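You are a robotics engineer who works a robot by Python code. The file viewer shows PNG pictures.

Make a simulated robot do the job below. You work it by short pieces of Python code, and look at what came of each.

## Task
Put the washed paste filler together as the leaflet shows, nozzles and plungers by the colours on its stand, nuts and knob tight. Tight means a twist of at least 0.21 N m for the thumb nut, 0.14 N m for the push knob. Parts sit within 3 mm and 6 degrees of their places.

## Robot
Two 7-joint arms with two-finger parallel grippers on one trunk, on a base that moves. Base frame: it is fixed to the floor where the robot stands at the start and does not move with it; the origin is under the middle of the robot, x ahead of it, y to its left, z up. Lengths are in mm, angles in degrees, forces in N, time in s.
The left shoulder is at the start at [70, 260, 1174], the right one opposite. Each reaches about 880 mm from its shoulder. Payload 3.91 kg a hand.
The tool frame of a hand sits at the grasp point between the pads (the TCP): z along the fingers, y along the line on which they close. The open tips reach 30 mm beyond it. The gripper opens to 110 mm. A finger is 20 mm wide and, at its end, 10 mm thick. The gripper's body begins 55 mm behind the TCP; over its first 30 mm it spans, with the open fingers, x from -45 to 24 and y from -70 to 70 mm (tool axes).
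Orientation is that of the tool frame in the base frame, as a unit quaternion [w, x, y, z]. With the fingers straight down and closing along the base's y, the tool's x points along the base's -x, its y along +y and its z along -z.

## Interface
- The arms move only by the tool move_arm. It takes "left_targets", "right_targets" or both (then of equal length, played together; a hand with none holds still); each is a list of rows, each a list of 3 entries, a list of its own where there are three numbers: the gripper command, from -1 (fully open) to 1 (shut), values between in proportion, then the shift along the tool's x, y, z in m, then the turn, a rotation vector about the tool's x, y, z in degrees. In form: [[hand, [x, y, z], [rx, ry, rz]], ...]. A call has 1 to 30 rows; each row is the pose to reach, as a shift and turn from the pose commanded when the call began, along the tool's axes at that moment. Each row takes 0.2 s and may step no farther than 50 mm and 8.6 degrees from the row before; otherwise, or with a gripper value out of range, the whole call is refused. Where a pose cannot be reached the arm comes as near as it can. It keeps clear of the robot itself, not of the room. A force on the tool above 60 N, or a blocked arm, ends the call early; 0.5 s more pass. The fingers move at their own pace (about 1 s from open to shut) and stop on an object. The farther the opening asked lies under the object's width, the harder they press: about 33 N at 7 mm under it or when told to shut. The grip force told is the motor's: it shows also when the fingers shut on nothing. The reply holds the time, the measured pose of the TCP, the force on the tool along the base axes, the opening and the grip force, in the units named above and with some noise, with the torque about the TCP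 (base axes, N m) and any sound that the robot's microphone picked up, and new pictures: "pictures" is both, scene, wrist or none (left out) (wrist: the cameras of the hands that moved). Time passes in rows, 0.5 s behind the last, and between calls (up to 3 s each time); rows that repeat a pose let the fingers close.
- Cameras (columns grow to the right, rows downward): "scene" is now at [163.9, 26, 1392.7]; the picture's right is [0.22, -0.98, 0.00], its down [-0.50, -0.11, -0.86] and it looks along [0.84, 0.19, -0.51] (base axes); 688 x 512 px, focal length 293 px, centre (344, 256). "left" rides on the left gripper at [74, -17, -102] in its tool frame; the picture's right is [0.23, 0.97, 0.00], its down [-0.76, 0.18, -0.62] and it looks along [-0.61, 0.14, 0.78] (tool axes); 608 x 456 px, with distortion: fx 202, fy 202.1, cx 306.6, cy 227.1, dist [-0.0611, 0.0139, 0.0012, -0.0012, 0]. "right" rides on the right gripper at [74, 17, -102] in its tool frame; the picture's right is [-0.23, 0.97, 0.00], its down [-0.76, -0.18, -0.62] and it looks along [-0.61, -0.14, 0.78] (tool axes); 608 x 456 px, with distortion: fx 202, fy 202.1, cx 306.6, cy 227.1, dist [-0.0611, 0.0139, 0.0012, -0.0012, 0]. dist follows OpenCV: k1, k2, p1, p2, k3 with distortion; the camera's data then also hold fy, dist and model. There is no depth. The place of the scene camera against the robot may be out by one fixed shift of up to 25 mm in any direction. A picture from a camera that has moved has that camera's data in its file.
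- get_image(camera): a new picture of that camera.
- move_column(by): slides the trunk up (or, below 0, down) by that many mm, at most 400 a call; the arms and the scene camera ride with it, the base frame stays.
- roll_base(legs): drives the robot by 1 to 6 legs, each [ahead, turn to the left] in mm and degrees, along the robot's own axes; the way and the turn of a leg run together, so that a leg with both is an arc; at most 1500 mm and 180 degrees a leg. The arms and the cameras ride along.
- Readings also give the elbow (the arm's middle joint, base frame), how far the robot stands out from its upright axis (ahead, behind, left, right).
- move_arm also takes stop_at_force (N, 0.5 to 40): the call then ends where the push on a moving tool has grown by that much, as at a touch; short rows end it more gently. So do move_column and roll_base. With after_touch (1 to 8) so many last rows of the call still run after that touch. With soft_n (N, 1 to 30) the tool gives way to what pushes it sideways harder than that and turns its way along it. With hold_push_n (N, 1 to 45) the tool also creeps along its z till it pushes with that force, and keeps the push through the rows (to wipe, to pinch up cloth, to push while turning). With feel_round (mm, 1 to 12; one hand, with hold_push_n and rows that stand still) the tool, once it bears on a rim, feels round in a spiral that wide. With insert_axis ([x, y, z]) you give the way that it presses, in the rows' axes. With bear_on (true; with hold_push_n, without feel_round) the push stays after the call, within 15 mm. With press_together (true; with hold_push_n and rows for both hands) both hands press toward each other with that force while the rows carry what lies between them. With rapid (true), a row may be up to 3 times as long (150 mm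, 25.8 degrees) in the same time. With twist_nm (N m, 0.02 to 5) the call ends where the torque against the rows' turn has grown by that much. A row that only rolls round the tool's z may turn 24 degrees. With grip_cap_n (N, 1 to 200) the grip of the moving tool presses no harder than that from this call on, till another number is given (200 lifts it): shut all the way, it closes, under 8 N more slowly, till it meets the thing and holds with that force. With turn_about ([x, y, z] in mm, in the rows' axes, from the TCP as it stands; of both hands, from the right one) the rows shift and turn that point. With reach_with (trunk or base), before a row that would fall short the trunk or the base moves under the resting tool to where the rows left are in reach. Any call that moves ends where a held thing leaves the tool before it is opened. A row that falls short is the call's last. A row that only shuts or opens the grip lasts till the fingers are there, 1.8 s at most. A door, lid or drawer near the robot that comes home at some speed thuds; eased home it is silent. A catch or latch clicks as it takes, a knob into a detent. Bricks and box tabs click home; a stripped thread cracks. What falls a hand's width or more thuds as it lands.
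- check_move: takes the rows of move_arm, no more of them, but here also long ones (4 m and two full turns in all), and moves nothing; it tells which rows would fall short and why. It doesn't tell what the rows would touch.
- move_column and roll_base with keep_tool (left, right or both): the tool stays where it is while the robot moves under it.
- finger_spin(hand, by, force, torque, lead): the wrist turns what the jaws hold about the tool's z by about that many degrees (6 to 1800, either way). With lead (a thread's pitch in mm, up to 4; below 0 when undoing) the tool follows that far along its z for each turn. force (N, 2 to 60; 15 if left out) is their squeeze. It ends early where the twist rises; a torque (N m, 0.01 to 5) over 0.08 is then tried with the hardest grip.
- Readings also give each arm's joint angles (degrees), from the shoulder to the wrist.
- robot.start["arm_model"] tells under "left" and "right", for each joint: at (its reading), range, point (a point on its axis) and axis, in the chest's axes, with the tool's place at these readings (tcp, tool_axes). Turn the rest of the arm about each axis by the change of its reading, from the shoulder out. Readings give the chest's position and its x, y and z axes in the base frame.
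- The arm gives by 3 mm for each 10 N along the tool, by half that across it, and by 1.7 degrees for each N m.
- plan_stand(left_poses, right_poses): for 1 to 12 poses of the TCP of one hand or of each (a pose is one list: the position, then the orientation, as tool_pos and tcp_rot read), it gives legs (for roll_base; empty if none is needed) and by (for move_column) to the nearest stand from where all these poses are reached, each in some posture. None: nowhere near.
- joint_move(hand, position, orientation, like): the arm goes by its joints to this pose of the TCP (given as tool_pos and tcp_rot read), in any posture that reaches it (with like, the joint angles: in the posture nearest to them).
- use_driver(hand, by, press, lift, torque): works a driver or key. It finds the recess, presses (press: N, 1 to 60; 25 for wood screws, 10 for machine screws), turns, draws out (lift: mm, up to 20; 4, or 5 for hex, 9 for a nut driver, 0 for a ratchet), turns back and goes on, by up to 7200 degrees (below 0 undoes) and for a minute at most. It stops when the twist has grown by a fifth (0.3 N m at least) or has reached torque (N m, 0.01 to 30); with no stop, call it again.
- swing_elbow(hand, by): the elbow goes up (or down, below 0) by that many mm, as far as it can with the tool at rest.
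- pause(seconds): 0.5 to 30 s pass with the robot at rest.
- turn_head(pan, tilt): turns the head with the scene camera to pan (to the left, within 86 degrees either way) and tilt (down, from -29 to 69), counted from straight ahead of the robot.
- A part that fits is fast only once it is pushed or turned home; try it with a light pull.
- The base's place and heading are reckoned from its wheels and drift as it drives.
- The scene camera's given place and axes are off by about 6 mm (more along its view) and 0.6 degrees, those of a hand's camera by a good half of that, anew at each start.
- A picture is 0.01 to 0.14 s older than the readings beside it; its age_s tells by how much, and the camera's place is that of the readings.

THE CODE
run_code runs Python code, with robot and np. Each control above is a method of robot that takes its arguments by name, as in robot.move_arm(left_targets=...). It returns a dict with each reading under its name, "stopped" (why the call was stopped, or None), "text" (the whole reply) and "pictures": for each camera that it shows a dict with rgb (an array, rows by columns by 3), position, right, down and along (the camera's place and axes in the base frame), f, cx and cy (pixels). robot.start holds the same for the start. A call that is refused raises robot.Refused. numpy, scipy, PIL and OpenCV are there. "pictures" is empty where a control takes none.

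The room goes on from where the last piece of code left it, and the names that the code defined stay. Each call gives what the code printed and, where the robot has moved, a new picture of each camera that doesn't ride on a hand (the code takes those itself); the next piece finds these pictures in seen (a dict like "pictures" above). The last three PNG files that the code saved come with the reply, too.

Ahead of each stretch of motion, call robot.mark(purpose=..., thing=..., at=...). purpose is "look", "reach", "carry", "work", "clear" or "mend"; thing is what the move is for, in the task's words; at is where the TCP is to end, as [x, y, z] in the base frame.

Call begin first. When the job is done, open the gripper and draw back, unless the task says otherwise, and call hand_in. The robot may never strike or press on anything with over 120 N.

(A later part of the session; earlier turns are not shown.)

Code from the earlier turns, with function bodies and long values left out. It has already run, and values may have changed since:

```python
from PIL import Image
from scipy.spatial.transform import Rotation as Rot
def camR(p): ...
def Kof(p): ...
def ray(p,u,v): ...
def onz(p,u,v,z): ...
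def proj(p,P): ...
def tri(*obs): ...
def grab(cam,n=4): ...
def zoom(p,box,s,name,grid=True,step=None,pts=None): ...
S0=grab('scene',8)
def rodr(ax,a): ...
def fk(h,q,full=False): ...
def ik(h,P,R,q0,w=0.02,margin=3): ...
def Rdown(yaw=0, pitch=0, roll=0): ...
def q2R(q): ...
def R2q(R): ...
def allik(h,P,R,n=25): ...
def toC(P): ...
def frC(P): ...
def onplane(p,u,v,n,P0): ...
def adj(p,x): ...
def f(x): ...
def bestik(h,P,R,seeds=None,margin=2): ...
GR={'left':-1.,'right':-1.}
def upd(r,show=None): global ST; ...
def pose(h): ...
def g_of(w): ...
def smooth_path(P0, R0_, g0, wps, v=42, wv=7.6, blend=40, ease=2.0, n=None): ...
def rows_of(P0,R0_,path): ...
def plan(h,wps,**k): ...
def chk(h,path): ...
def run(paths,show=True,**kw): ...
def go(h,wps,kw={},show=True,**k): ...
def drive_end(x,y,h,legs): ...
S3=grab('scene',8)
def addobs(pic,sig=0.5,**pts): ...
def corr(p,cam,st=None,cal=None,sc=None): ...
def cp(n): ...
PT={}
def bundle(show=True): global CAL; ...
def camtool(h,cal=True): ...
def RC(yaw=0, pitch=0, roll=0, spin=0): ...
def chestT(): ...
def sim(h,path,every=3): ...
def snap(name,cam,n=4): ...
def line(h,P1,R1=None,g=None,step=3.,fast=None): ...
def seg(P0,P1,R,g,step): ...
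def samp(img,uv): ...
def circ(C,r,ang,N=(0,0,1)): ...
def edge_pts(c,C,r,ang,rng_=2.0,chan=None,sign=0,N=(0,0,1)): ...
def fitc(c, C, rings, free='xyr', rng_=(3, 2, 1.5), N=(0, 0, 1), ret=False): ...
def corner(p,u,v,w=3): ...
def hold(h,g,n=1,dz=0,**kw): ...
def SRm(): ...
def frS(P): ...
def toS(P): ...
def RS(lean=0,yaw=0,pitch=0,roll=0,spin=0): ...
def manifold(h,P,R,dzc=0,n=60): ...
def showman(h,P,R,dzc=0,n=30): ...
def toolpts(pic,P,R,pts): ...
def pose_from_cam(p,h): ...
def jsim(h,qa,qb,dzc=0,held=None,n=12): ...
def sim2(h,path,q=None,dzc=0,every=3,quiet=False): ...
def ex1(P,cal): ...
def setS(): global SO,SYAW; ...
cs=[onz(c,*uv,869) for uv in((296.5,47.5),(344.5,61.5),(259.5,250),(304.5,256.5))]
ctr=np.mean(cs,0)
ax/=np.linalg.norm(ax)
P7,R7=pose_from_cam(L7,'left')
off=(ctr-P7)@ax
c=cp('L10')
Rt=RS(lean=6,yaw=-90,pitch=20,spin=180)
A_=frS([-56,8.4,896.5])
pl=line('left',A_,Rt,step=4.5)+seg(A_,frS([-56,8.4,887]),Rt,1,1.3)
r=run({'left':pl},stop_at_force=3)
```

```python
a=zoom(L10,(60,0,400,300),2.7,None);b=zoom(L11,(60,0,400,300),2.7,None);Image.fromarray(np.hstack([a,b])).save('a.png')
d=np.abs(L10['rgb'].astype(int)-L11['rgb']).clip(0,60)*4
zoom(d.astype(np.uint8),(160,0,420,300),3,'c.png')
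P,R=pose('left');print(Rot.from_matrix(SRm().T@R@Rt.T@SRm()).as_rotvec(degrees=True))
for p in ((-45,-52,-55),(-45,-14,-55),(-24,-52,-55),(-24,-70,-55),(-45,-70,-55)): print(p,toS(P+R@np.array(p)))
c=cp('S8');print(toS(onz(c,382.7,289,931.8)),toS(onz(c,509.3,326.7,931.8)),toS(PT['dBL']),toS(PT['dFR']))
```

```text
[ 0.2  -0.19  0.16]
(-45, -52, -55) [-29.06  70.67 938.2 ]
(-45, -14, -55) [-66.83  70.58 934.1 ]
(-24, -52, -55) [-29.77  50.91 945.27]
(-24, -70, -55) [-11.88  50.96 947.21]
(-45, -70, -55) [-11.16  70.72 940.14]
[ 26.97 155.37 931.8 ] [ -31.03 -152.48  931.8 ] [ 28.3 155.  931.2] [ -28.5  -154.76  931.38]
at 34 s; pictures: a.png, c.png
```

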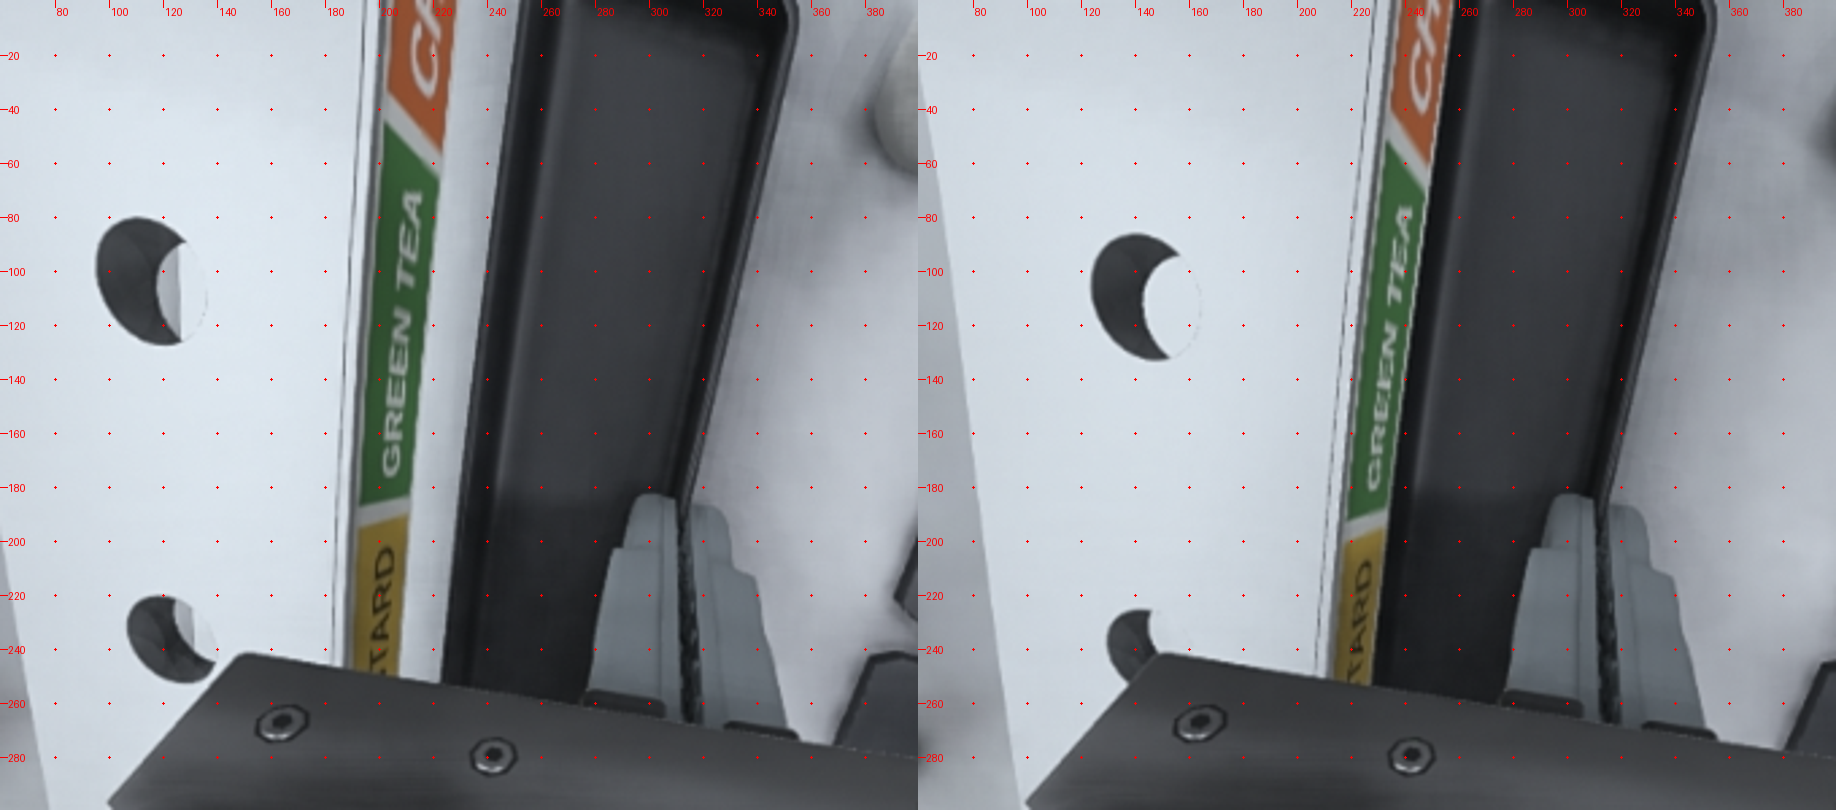

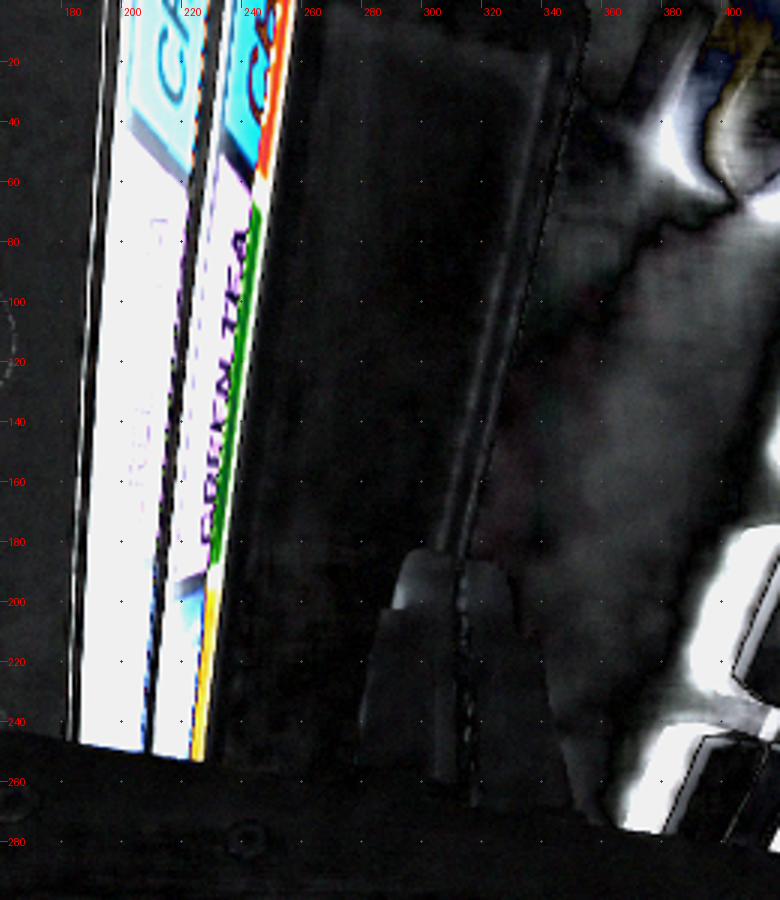

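```python
pl=line('left',frS([-79,8.4,886]),Rt,step=1.2)
r=run({'left':pl},stop_at_force=3.5);print(toS(r['left_tool_pos']))
snap('L12','left');snap('S9','scene');zoom(S9,(360,270,540,380),8,'b.png');zoom(L12,(60,0,400,300),2.7,'a.png')
```

```text
left pos [794.4, -230.4, 896.0] F [0.1, 0.0, 0.4] T [-0.11, -0.02, 0.0] w 2.0 g 33.1 q [58, 17, -96, 87, -48, -35, -98]
  t 35.2 stopped: stopped in row 2 (left hand): the force on the tool changed by as much as was asked; the commanded pose now lies on the row's line, as far along as the tool got ["left joints allow a turn about the tool's z of: [100.0, -310.0]", "stopped in row 2 (left hand): the force on the tool changed by as much as was asked; the commanded pose now lies on the row's line, as far along as the tool got"]
[-76.54   9.24 896.  ]
at 35 s; pictures: scene, b.png, a.png
```

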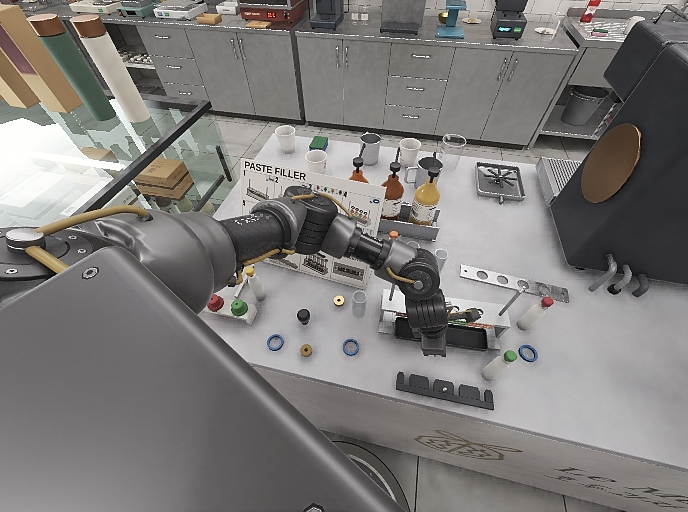

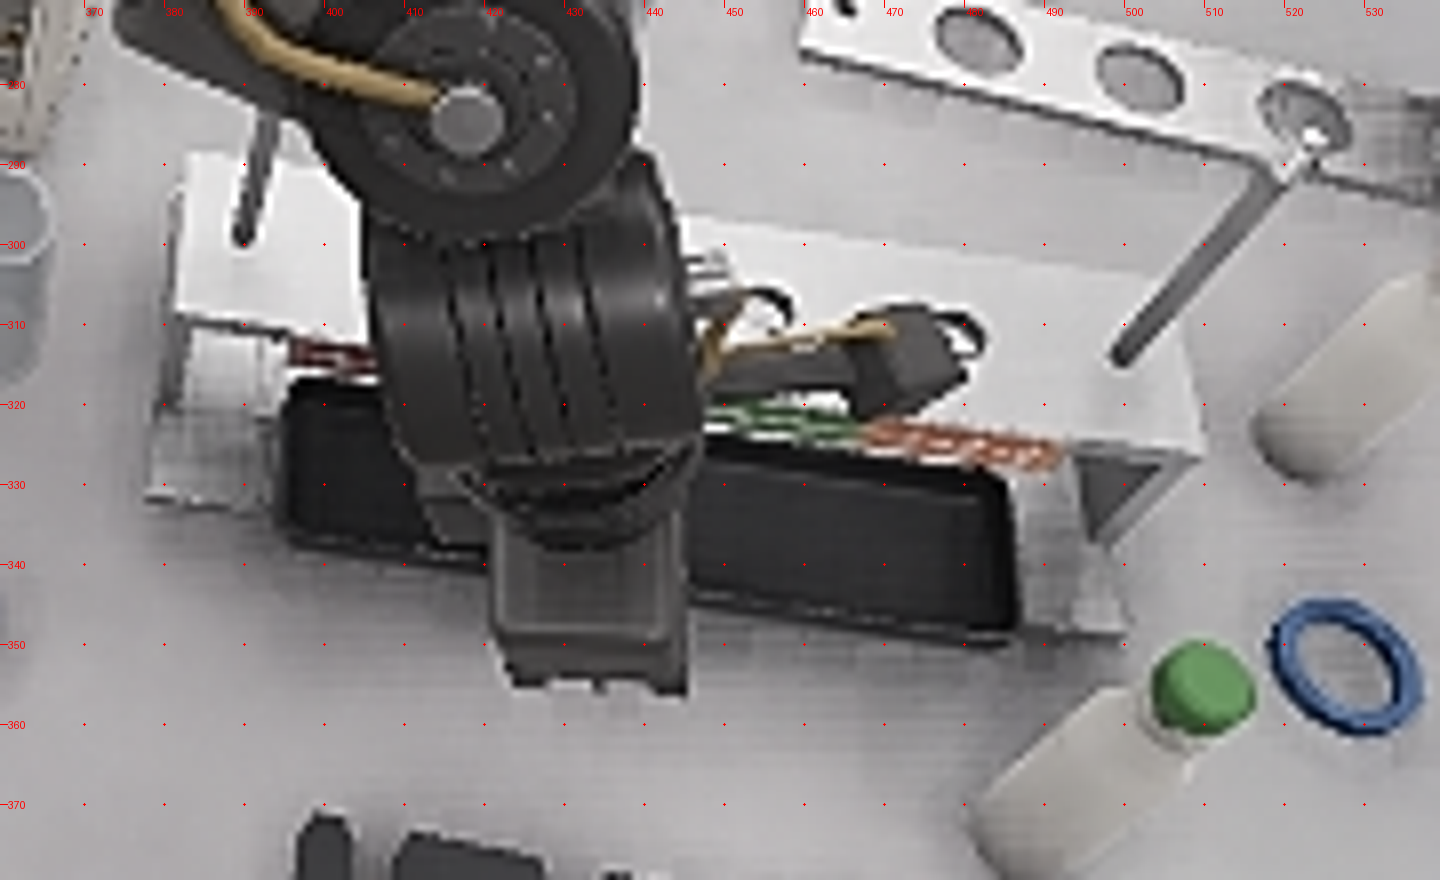

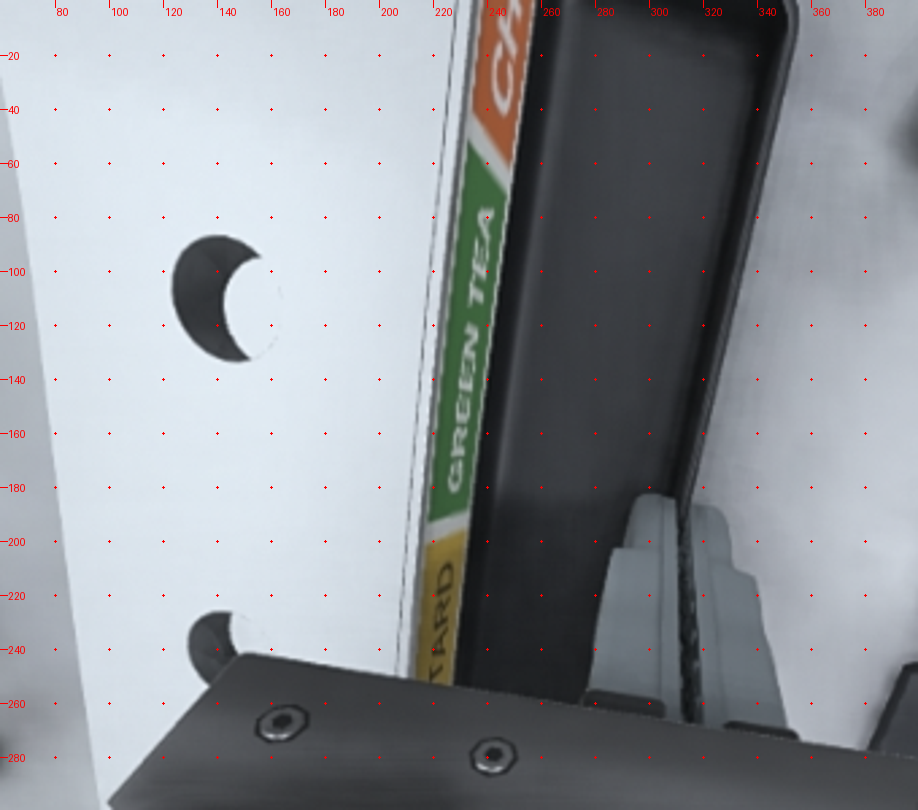

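```python
robot.mark(purpose='reach',thing='drip tray, to push it home',at=frS([-100,0,893]).round().tolist())
P,R=pose('left')
r=run({'left':[(P,R,g_of(12))]*2},show=False)
Rp=RS(lean=18,yaw=-90,pitch=4,spin=180)
pl=plan('left',[(frS([-79,9,916]),R,g_of(12)),(frS([-102,3,914]),Rp,g_of(6)),(frS([-108,0,900]),Rp,g_of(3))],v=14,blend=6)
r=run({'left':pl});print(toS(r['left_tool_pos']))
snap('L13','left');snap('S10','scene');zoom(S10,(360,270,540,380),8,'b.png');zoom(L13,(60,0,480,300),3.5,'a.png')
```

```text
left pos [768.2, -246.1, 901.1] F [-0.4, 0.0, 0.0] T [0.0, -0.03, 0.03] w 11.2 g 0.2 q [62, 0, -102, 79, -74, -44, -73]
  t 38.5 stopped: None ["left joints allow a turn about the tool's z of: [120.0, -260.0]"]
[-105.72    0.21  901.1 ]
at 39 s; pictures: scene, b.png, a.png
```

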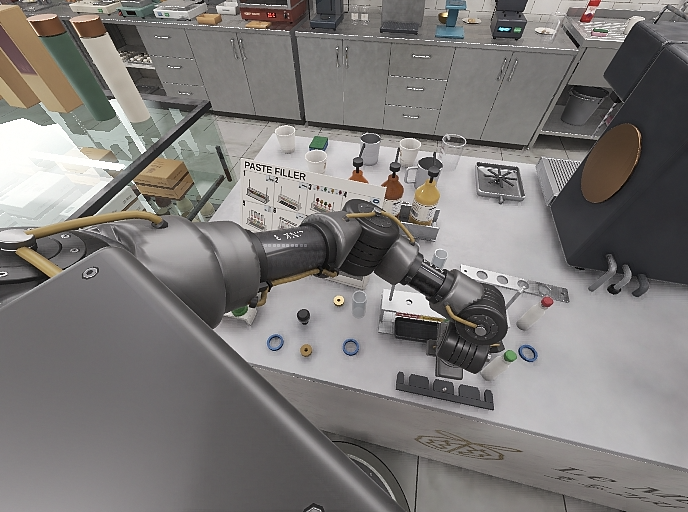

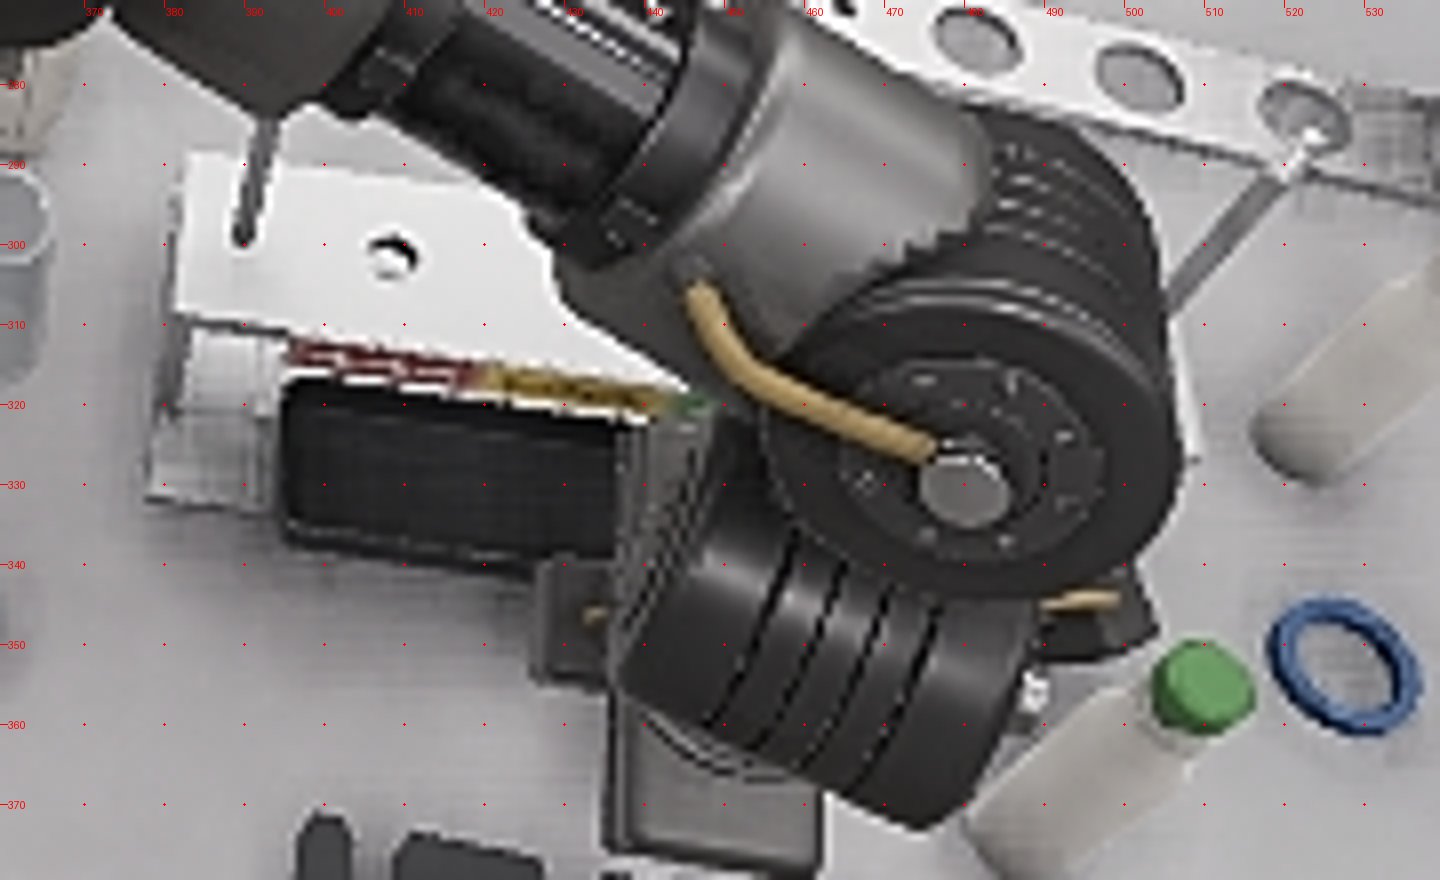

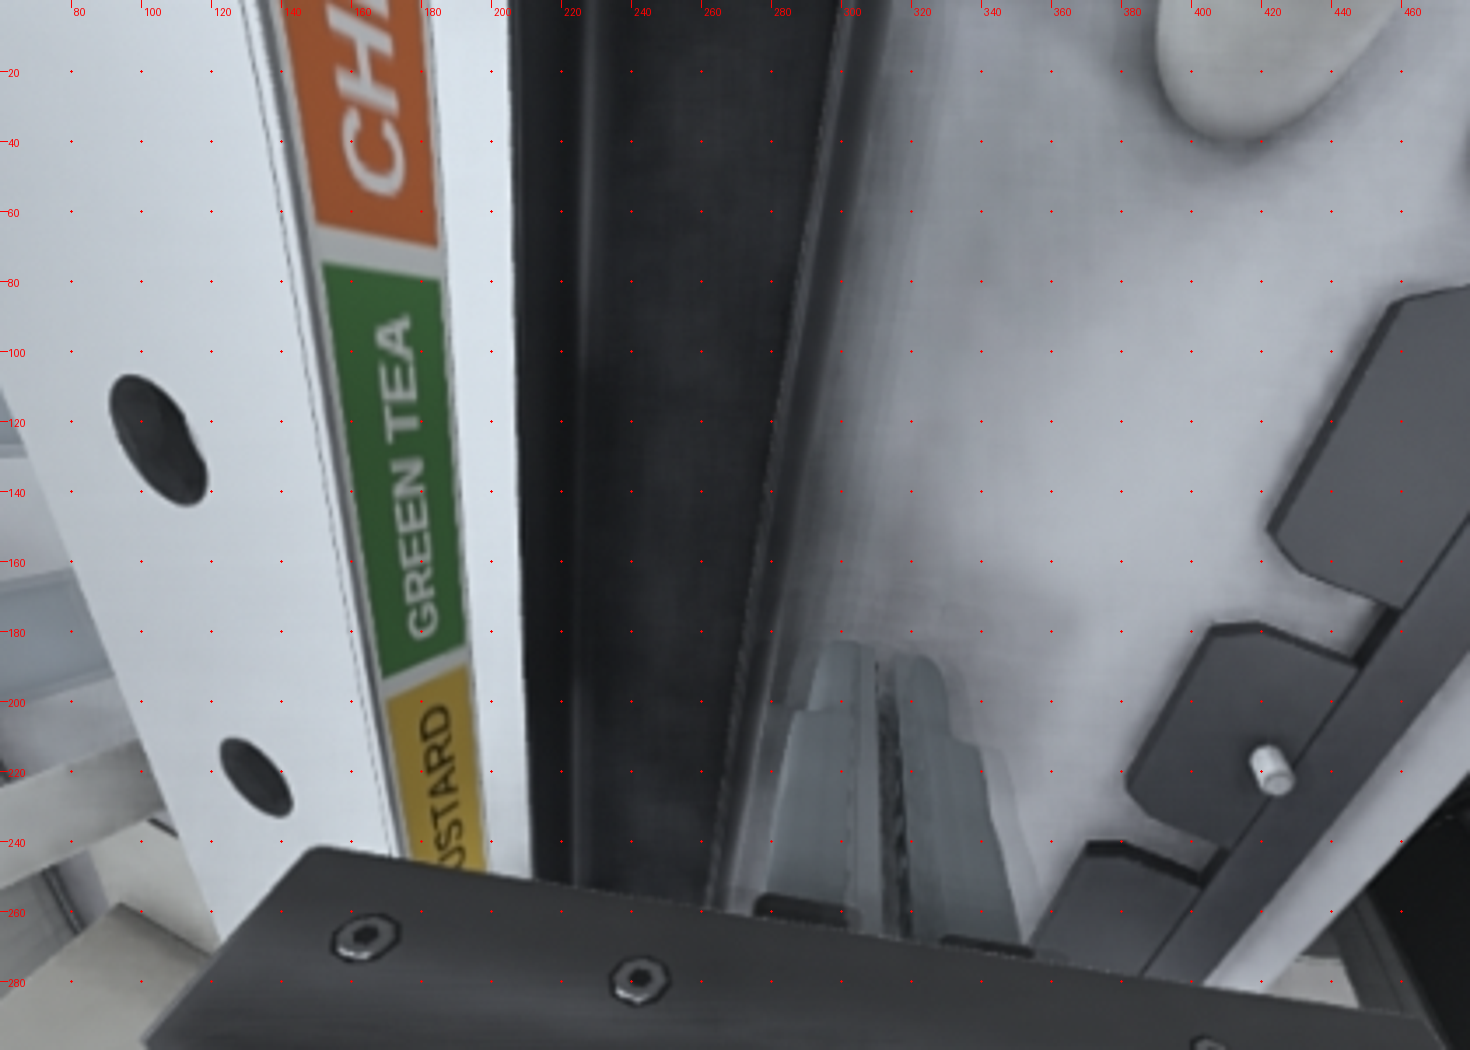

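```python
snap('L13','left');c=cp('L13')
for k,uv in (('h2',(132.5,221)),('h3',(104.5,125))):
    i=fitc(c,onz(c,*uv,931.8),[dict(r=8.2,chan=[1,1,1],sign=1)],rng_=(3,2,1.5));print(k,toS(i['C']),i['r'],i['uv'],i['mad']);addobs('L13',.4,**{k:i['uv']})
addobs('L13',.5,stud=(424.8,222.2))
g=c['rgb'].mean(2)
for v in(5,60,120,180,240):
    row=g[v];u=195+np.argmin(np.diff(row[195:220]))+.5
    print(v,u,[toS(onz(c,u,v,z))[:2].round(1).tolist() for z in(877,882)],row[255:320:2].round().astype(int).tolist())
for uv in((298.5,5),(284.5,100),(262,250)):print('near rim',[toS(onz(c,*uv,z))[:2].round(1).tolist() for z in(877,882)])
print(toS(c['position']))
```

```text
h2 [ -0.47  29.49 931.8 ] [8.32] [132.6  221.97] 0.05267074957900807
h3 [ -0.58 -28.93 931.8 ] [8.42] [104.92 126.09] 0.05691217007591113
5 204.5 [[-16.0, -91.6], [-20.1, -90.5]] [40, 40, 39, 40, 40, 41, 41, 42, 41, 42, 43, 43, 43, 42, 43, 41, 40, 39, 39, 36, 33, 27, 69, 71, 63, 48, 47, 52, 65, 83, 106, 109, 111]
60 205.5 [[-15.8, -66.8], [-20.0, -66.7]] [39, 42, 44, 44, 45, 44, 41, 43, 47, 46, 46, 45, 46, 49, 47, 44, 41, 36, 62, 76, 48, 46, 49, 58, 74, 88, 94, 104, 109, 110, 115, 121, 125]
120 206.5 [[-15.7, -32.4], [-19.9, -33.6]] [41, 42, 43, 42, 41, 41, 39, 37, 37, 38, 37, 35, 33, 62, 55, 44, 42, 46, 58, 80, 82, 85, 89, 102, 110, 118, 127, 130, 137, 138, 145, 148, 150]
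180 208.5 [[-16.0, 12.7], [-20.2, 9.7]] [41, 40, 39, 40, 41, 40, 37, 36, 33, 55, 49, 41, 46, 68, 64, 62, 70, 79, 83, 89, 98, 104, 107, 106, 110, 110, 111, 110, 111, 113, 114, 119, 122]
240 210.5 [[-15.5, 76.2], [-19.6, 70.7]] [46, 45, 46, 43, 45, 50, 45, 61, 102, 103, 100, 108, 114, 120, 108, 102, 99, 99, 99, 98, 98, 98, 99, 96, 84, 88, 92, 94, 65, 21, 30, 29, 89]
near rim [[-70.1, -98.8], [-72.1, -97.4]]
near rim [[-70.5, -56.7], [-72.5, -56.9]]
near rim [[-70.3, 62.6], [-72.3, 57.7]]
[-122.53  -63.38 1005.68]
at 39 s; pictures: none, as the robot has not moved
```

```python
robot.mark(purpose='work',thing='drip tray',at=frS([-45,0,894]).round().tolist())
A_=frS([-97,0,894.3]);B_=frS([-52,0,894.3])
pl=line('left',A_,Rp,step=4.8)+seg(A_,B_,Rp,GR['left'],4.5)+seg(B_,frS([-44,0,894.3]),Rp,GR['left'],1.6)
r=run({'left':pl},stop_at_force=4);print(toS(r['left_tool_pos']))
snap('L14','left');snap('S11','scene');zoom(S11,(360,270,540,380),8,'b.png');zoom(L14,(60,0,480,300),3.5,'a.png')
```

```text
left pos [814.8, -236.0, 892.7] F [-0.7, -0.9, 0.7] T [0.02, -0.01, -0.01] w 2.5 g 0.0 q [63, 2, -103, 73, -67, -40, -83]
  t 42.2 stopped: stopped in row 14 (left hand): the force on the tool changed by as much as was asked; the commanded pose now lies on the row's line, as far along as the tool got ["left joints allow a turn about the tool's z of: [110.0, -360.0]", "stopped in row 14 (left hand): the force on the tool changed by as much as was asked; the commanded pose now lies on the row's line, as far along as the tool got"]
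[-58.05  -1.04 892.7 ]
at 42 s; pictures: scene, b.png, a.png
```

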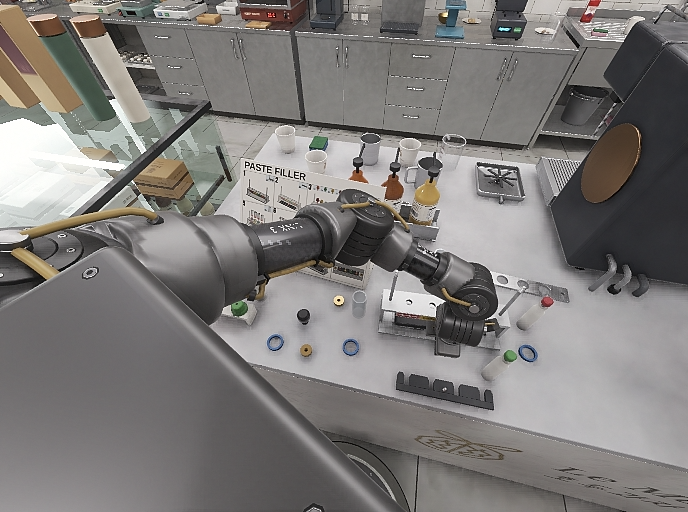

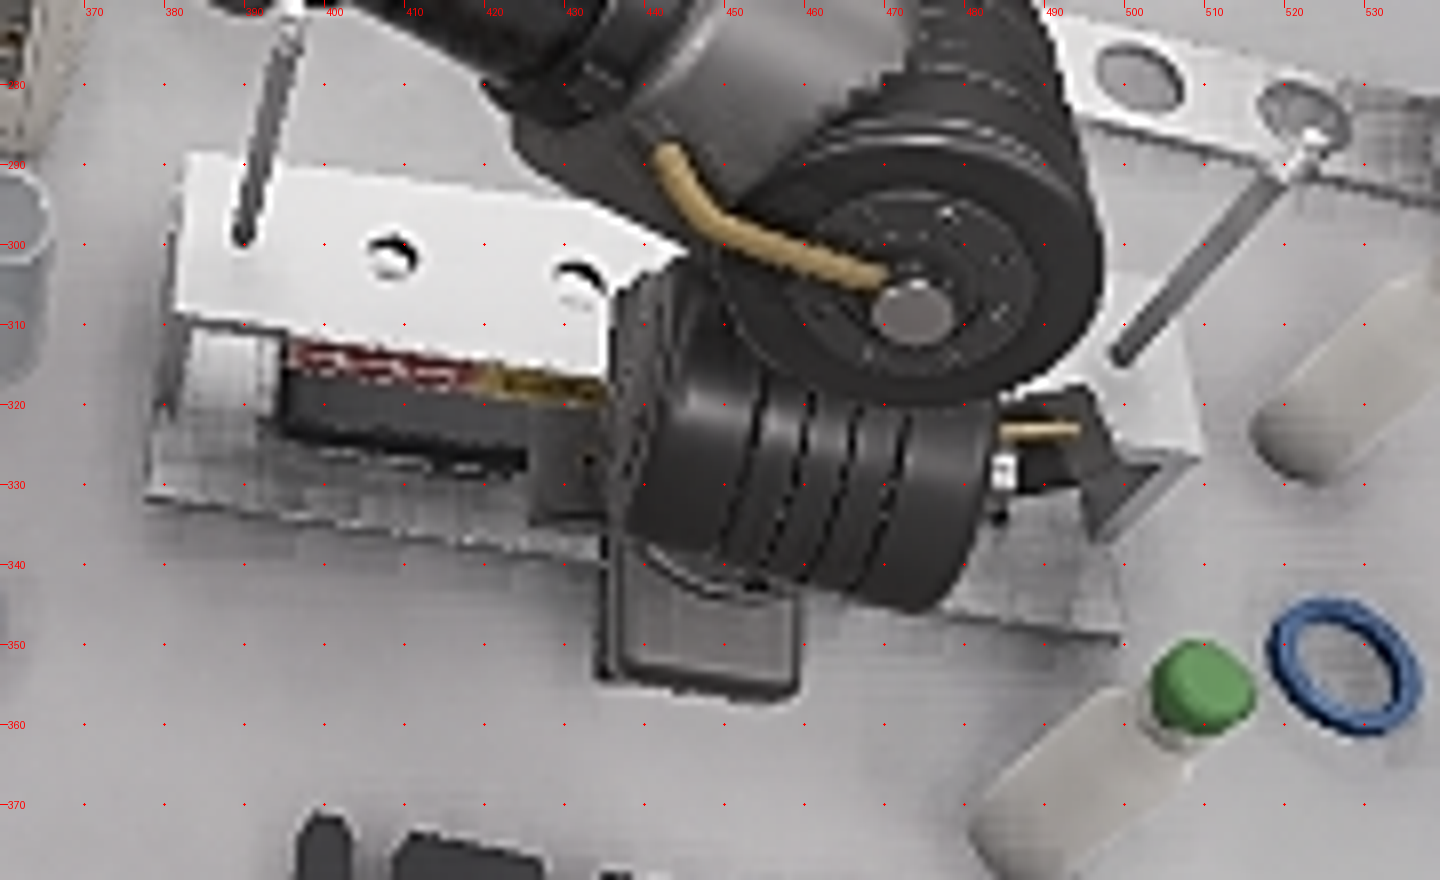

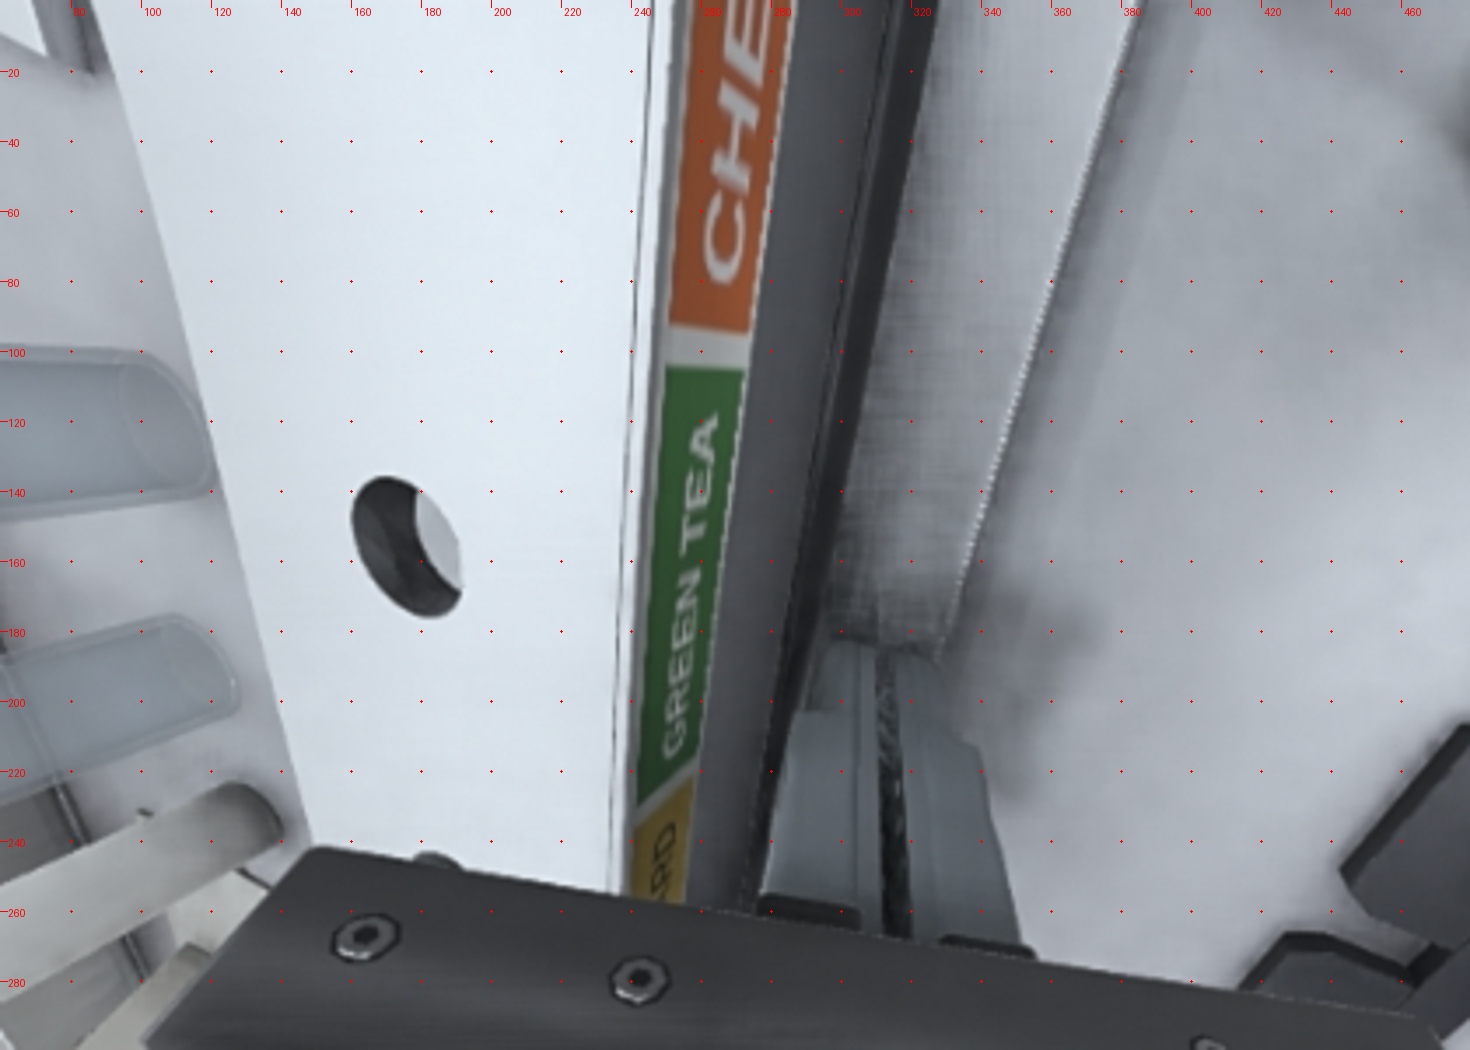

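```python
zoom(L14,(250,60,360,230),9,'a.png')
c=cp('L14');print(toS(c['position']),toS(pose_from_cam(L14,'left')[0]))
i=fitc(c,onz(c,175.5,155.5,931.8),[dict(r=8.2,chan=[1,1,1],sign=1,ang=np.arange(-65,95,4.))]);print(toS(i['C']),i['r']);addobs('L14',.4,h3=i['uv'])
for uv in((317,5),(301.5,100),(288,180)):print('rim outer',toS(onz(c,*uv,877)))
for uv in((326.5,5),(309,100),(295,175)):print('bottom outer',toS(onz(c,*uv,861.5)))
for uv in((383,5),(355,100),(329,180)):print('base edge',[toS(onz(c,*uv,z)) for z in (860,863)])
```

```text
[-74.14 -63.77 999.79] [-57.55  -0.97 893.66]
[ -0.3  -28.62 931.8 ] [8.42]
rim outer [-31.84 -98.84 877.  ]
rim outer [-33.24 -59.49 877.  ]
rim outer [-34.51 -11.92 877.  ]
bottom outer [ -31.51 -104.    861.5 ]
bottom outer [-32.81 -60.06 861.5 ]
bottom outer [-34.06 -10.92 861.5 ]
base edge [array([ -59.17, -108.73,  860.  ]), array([ -59.49, -107.76,  863.  ])]
base edge [array([-59.82, -66.67, 860.  ]), array([-60.13, -66.6 , 863.  ])]
base edge [array([-59.06, -15.13, 860.  ]), array([-59.38, -16.17, 863.  ])]
at 42 s; pictures: a.png
```

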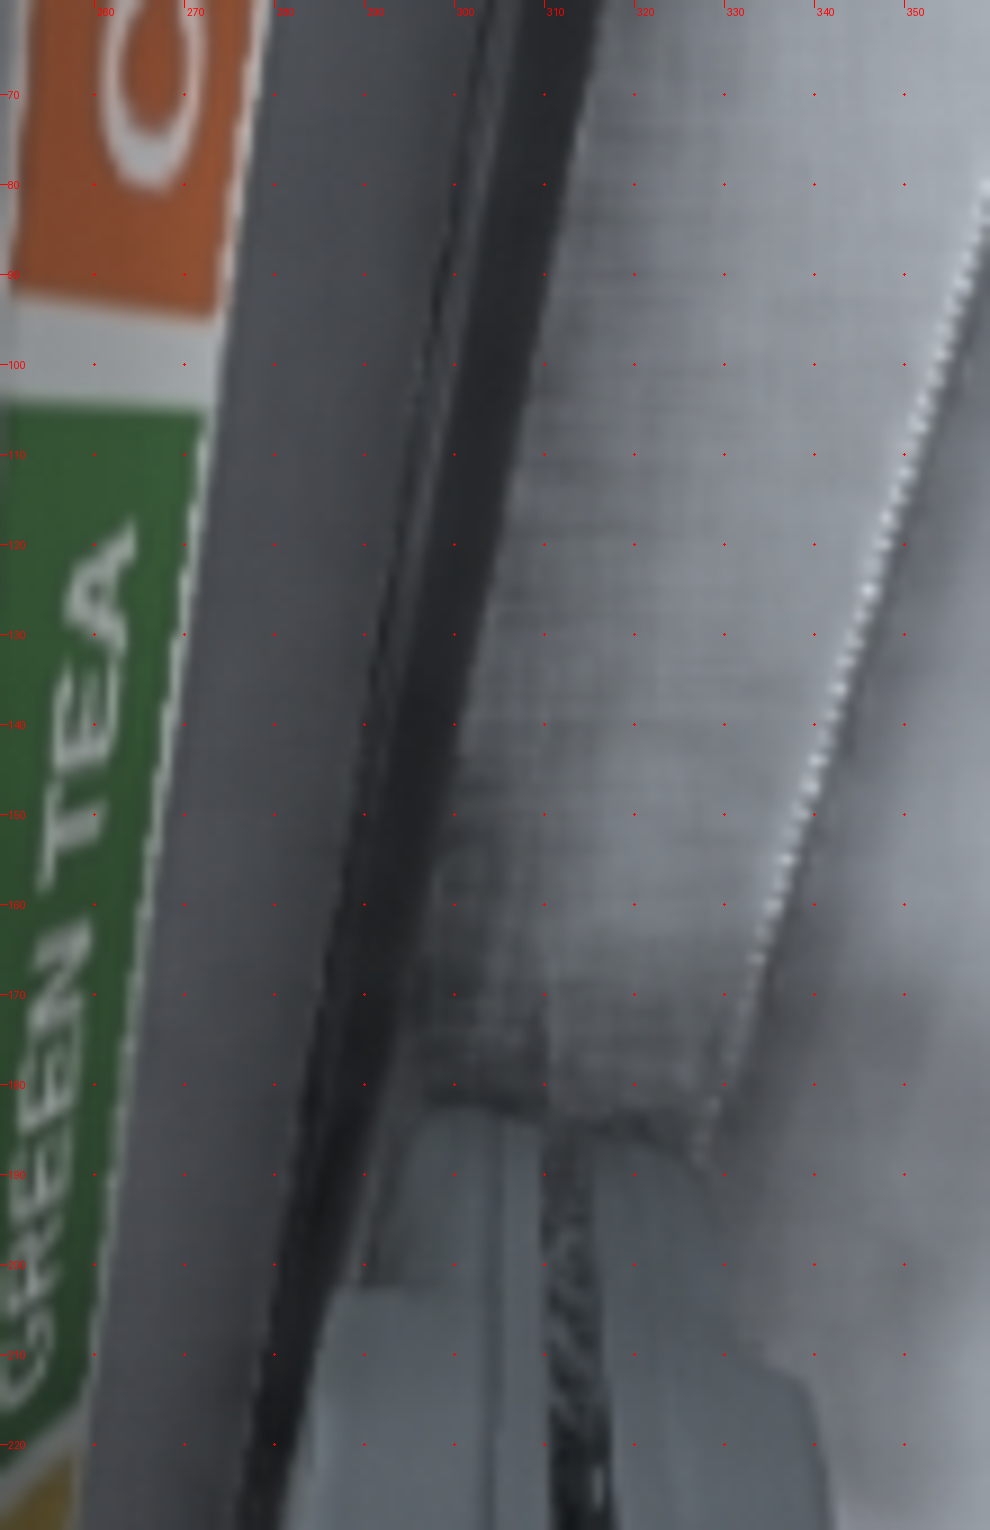

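```python
A_=frS([-58,0,896.6])
pl=line('left',A_,Rp,step=2)+seg(A_,frS([-47,0,896.6]),Rp,GR['left'],1.3)
r=run({'left':pl},stop_at_force=4);print(toS(r['left_tool_pos']))
snap('L15','left');c=cp('L15');print(toS(pose_from_cam(L15,'left')[0]))
zoom(L15,(160,0,420,270),5,'a.png',pts=proj(c,[frS([x,y,861.5]) for x in(-27.3,-60) for y in(-100,-60,-20)]))
```

```text
left pos [824.2, -232.0, 896.8] F [0.0, 0.5, 0.2] T [0.0, -0.02, -0.01] w 2.5 g 0.0 q [64, 3, -103, 72, -66, -38, -84]
  t 45.0 stopped: None ["left joints allow a turn about the tool's z of: [110.0, -360.0]"]
[-47.97   0.62 896.8 ]
[-48.18   0.01 895.62]
at 45 s; pictures: scene, a.png
```

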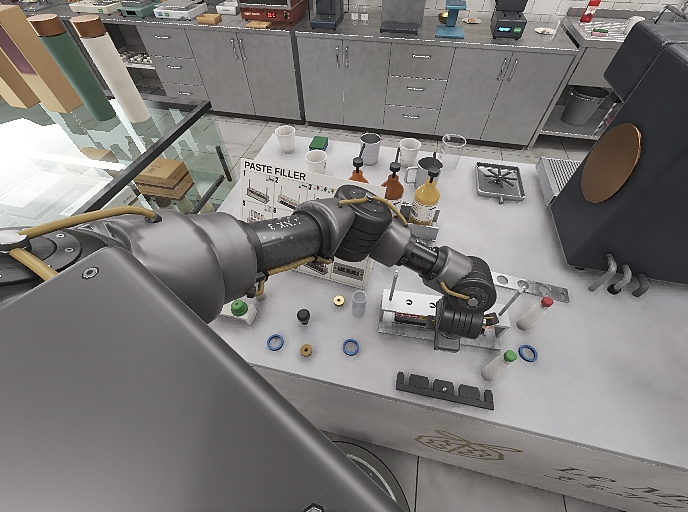

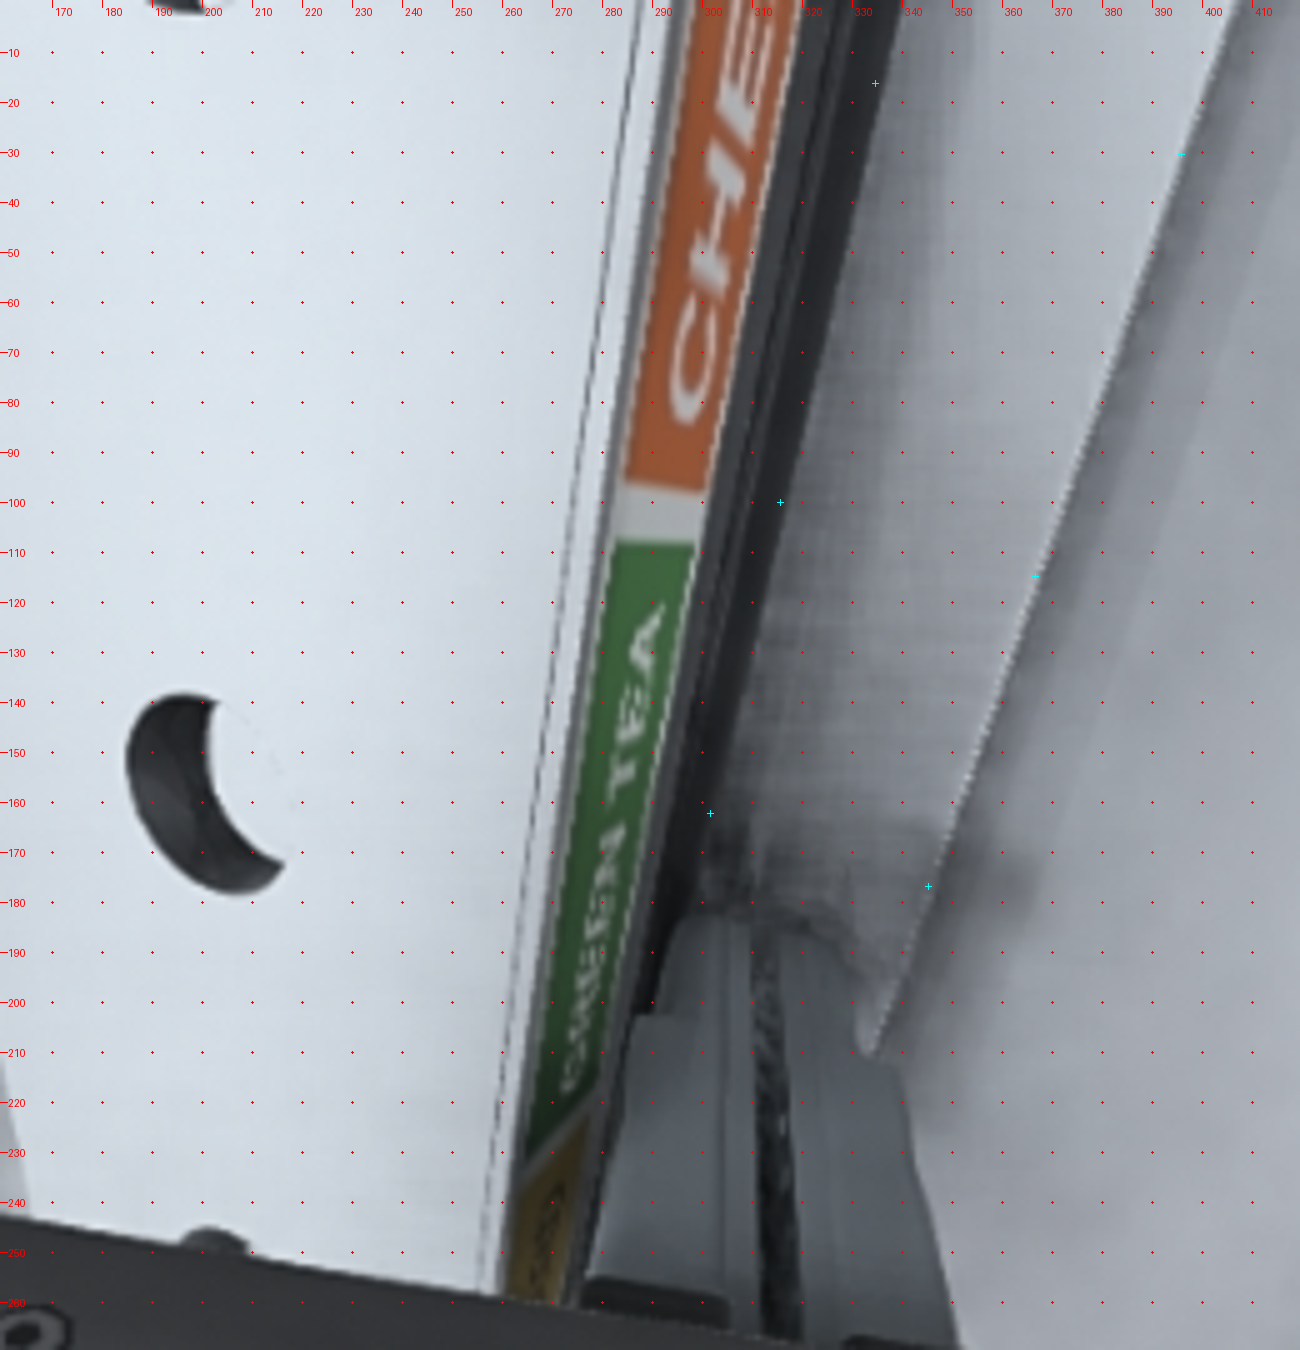

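```python
c=cp('L3')
for k in('yT','oT','rT','gT'):
    i=fitc(c,PT[k],[dict(r=13.5)],rng_=(1.5,1.2));print(k,toC(i['C']),i['r'],i['mad'])
c=cp('S3');g=PT['gT']
pts=np.vstack([proj(c,circ(g+[0,0,dz],r,np.radians(np.arange(0,360,20.)))) for r,dz in((14.5,-1),(21,-23),(21,-29))]);a=zoom(S3,(185,230,235,280),16,None,pts=pts)
c=cp('S0');pts=np.vstack([proj(c,circ(g+[0,0,dz],r,np.radians(np.arange(0,360,20.)))) for r,dz in((14.5,-1),(21,-23),(21,-29),(3,-65))]);b=zoom(S0,(265,290,315,340),16,None,pts=pts)
Image.fromarray(np.hstack([a,b])).save('a.png')
Rk=RC(spin=180)
def at(k,z): return np.r_[PT[k][:2],z]
plG=plan('left',[(frS([-82,0,912]),Rp,g_of(20)),(frS([-95,40,1005]),RS(lean=8,spin=100),g_of(50)),(frC([120,-560,1030]),RC(spin=135),g_of(50)),(frC([120,-330,1035]),RC(spin=175)),(at('gT',1000),Rk),(at('gT',975),Rk)],v=40,blend=30)
q,_=sim2('left',plG);print(chk('left',plG+[(at('gT',935),Rk,0)]))
```

```text
yT [126.5  -72.96 924.53] [13.59] 0.10002600631333392
oT [ 126.64 -142.45  924.18] [14.43] 0.13889287433770184
rT [ 125.73 -210.97  924.  ] [13.54] 0.1946723056039137
gT [ 125.59 -281.61  924.31] [14.36] 0.2432544267615422
0 [ 172. -801.  901.] err 0.0 [  64.    3. -102.   74.  -68.  -39.  -82.] elbow [ 164. -576. 1240.]
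3 [ 135. -773.  984.] err 0.0 [  73.    5. -101.   93.  -83.  -27.  -54.] elbow [ 193. -570. 1297.]
6 [ 126. -671. 1016.] err 0.0 [  78.   20. -102.  115.  -83.  -21.  -31.] elbow [ 229. -482. 1328.]
9 [ 120. -555. 1029.] err 0.0 [  77.   39. -102.  131.  -81.  -21.  -18.] elbow [ 230. -355. 1337.]
12 [ 120. -439. 1033.] err 0.0 [  75.   61. -103.  137.  -77.  -24.  -14.] elbow [ 180. -219. 1353.]
15 [ 121. -324. 1027.] err 0.0 [  72.   84. -104.  133.  -67.  -22.  -25.] elbow [  82. -111. 1384.]
18 [ 126. -281.  975.] err 0.0 [  65.   86. -109.  122.  -52.  -23.  -37.] elbow [  64. -100. 1381.]
every row is in reach
at 45 s; pictures: scene, a.png
```

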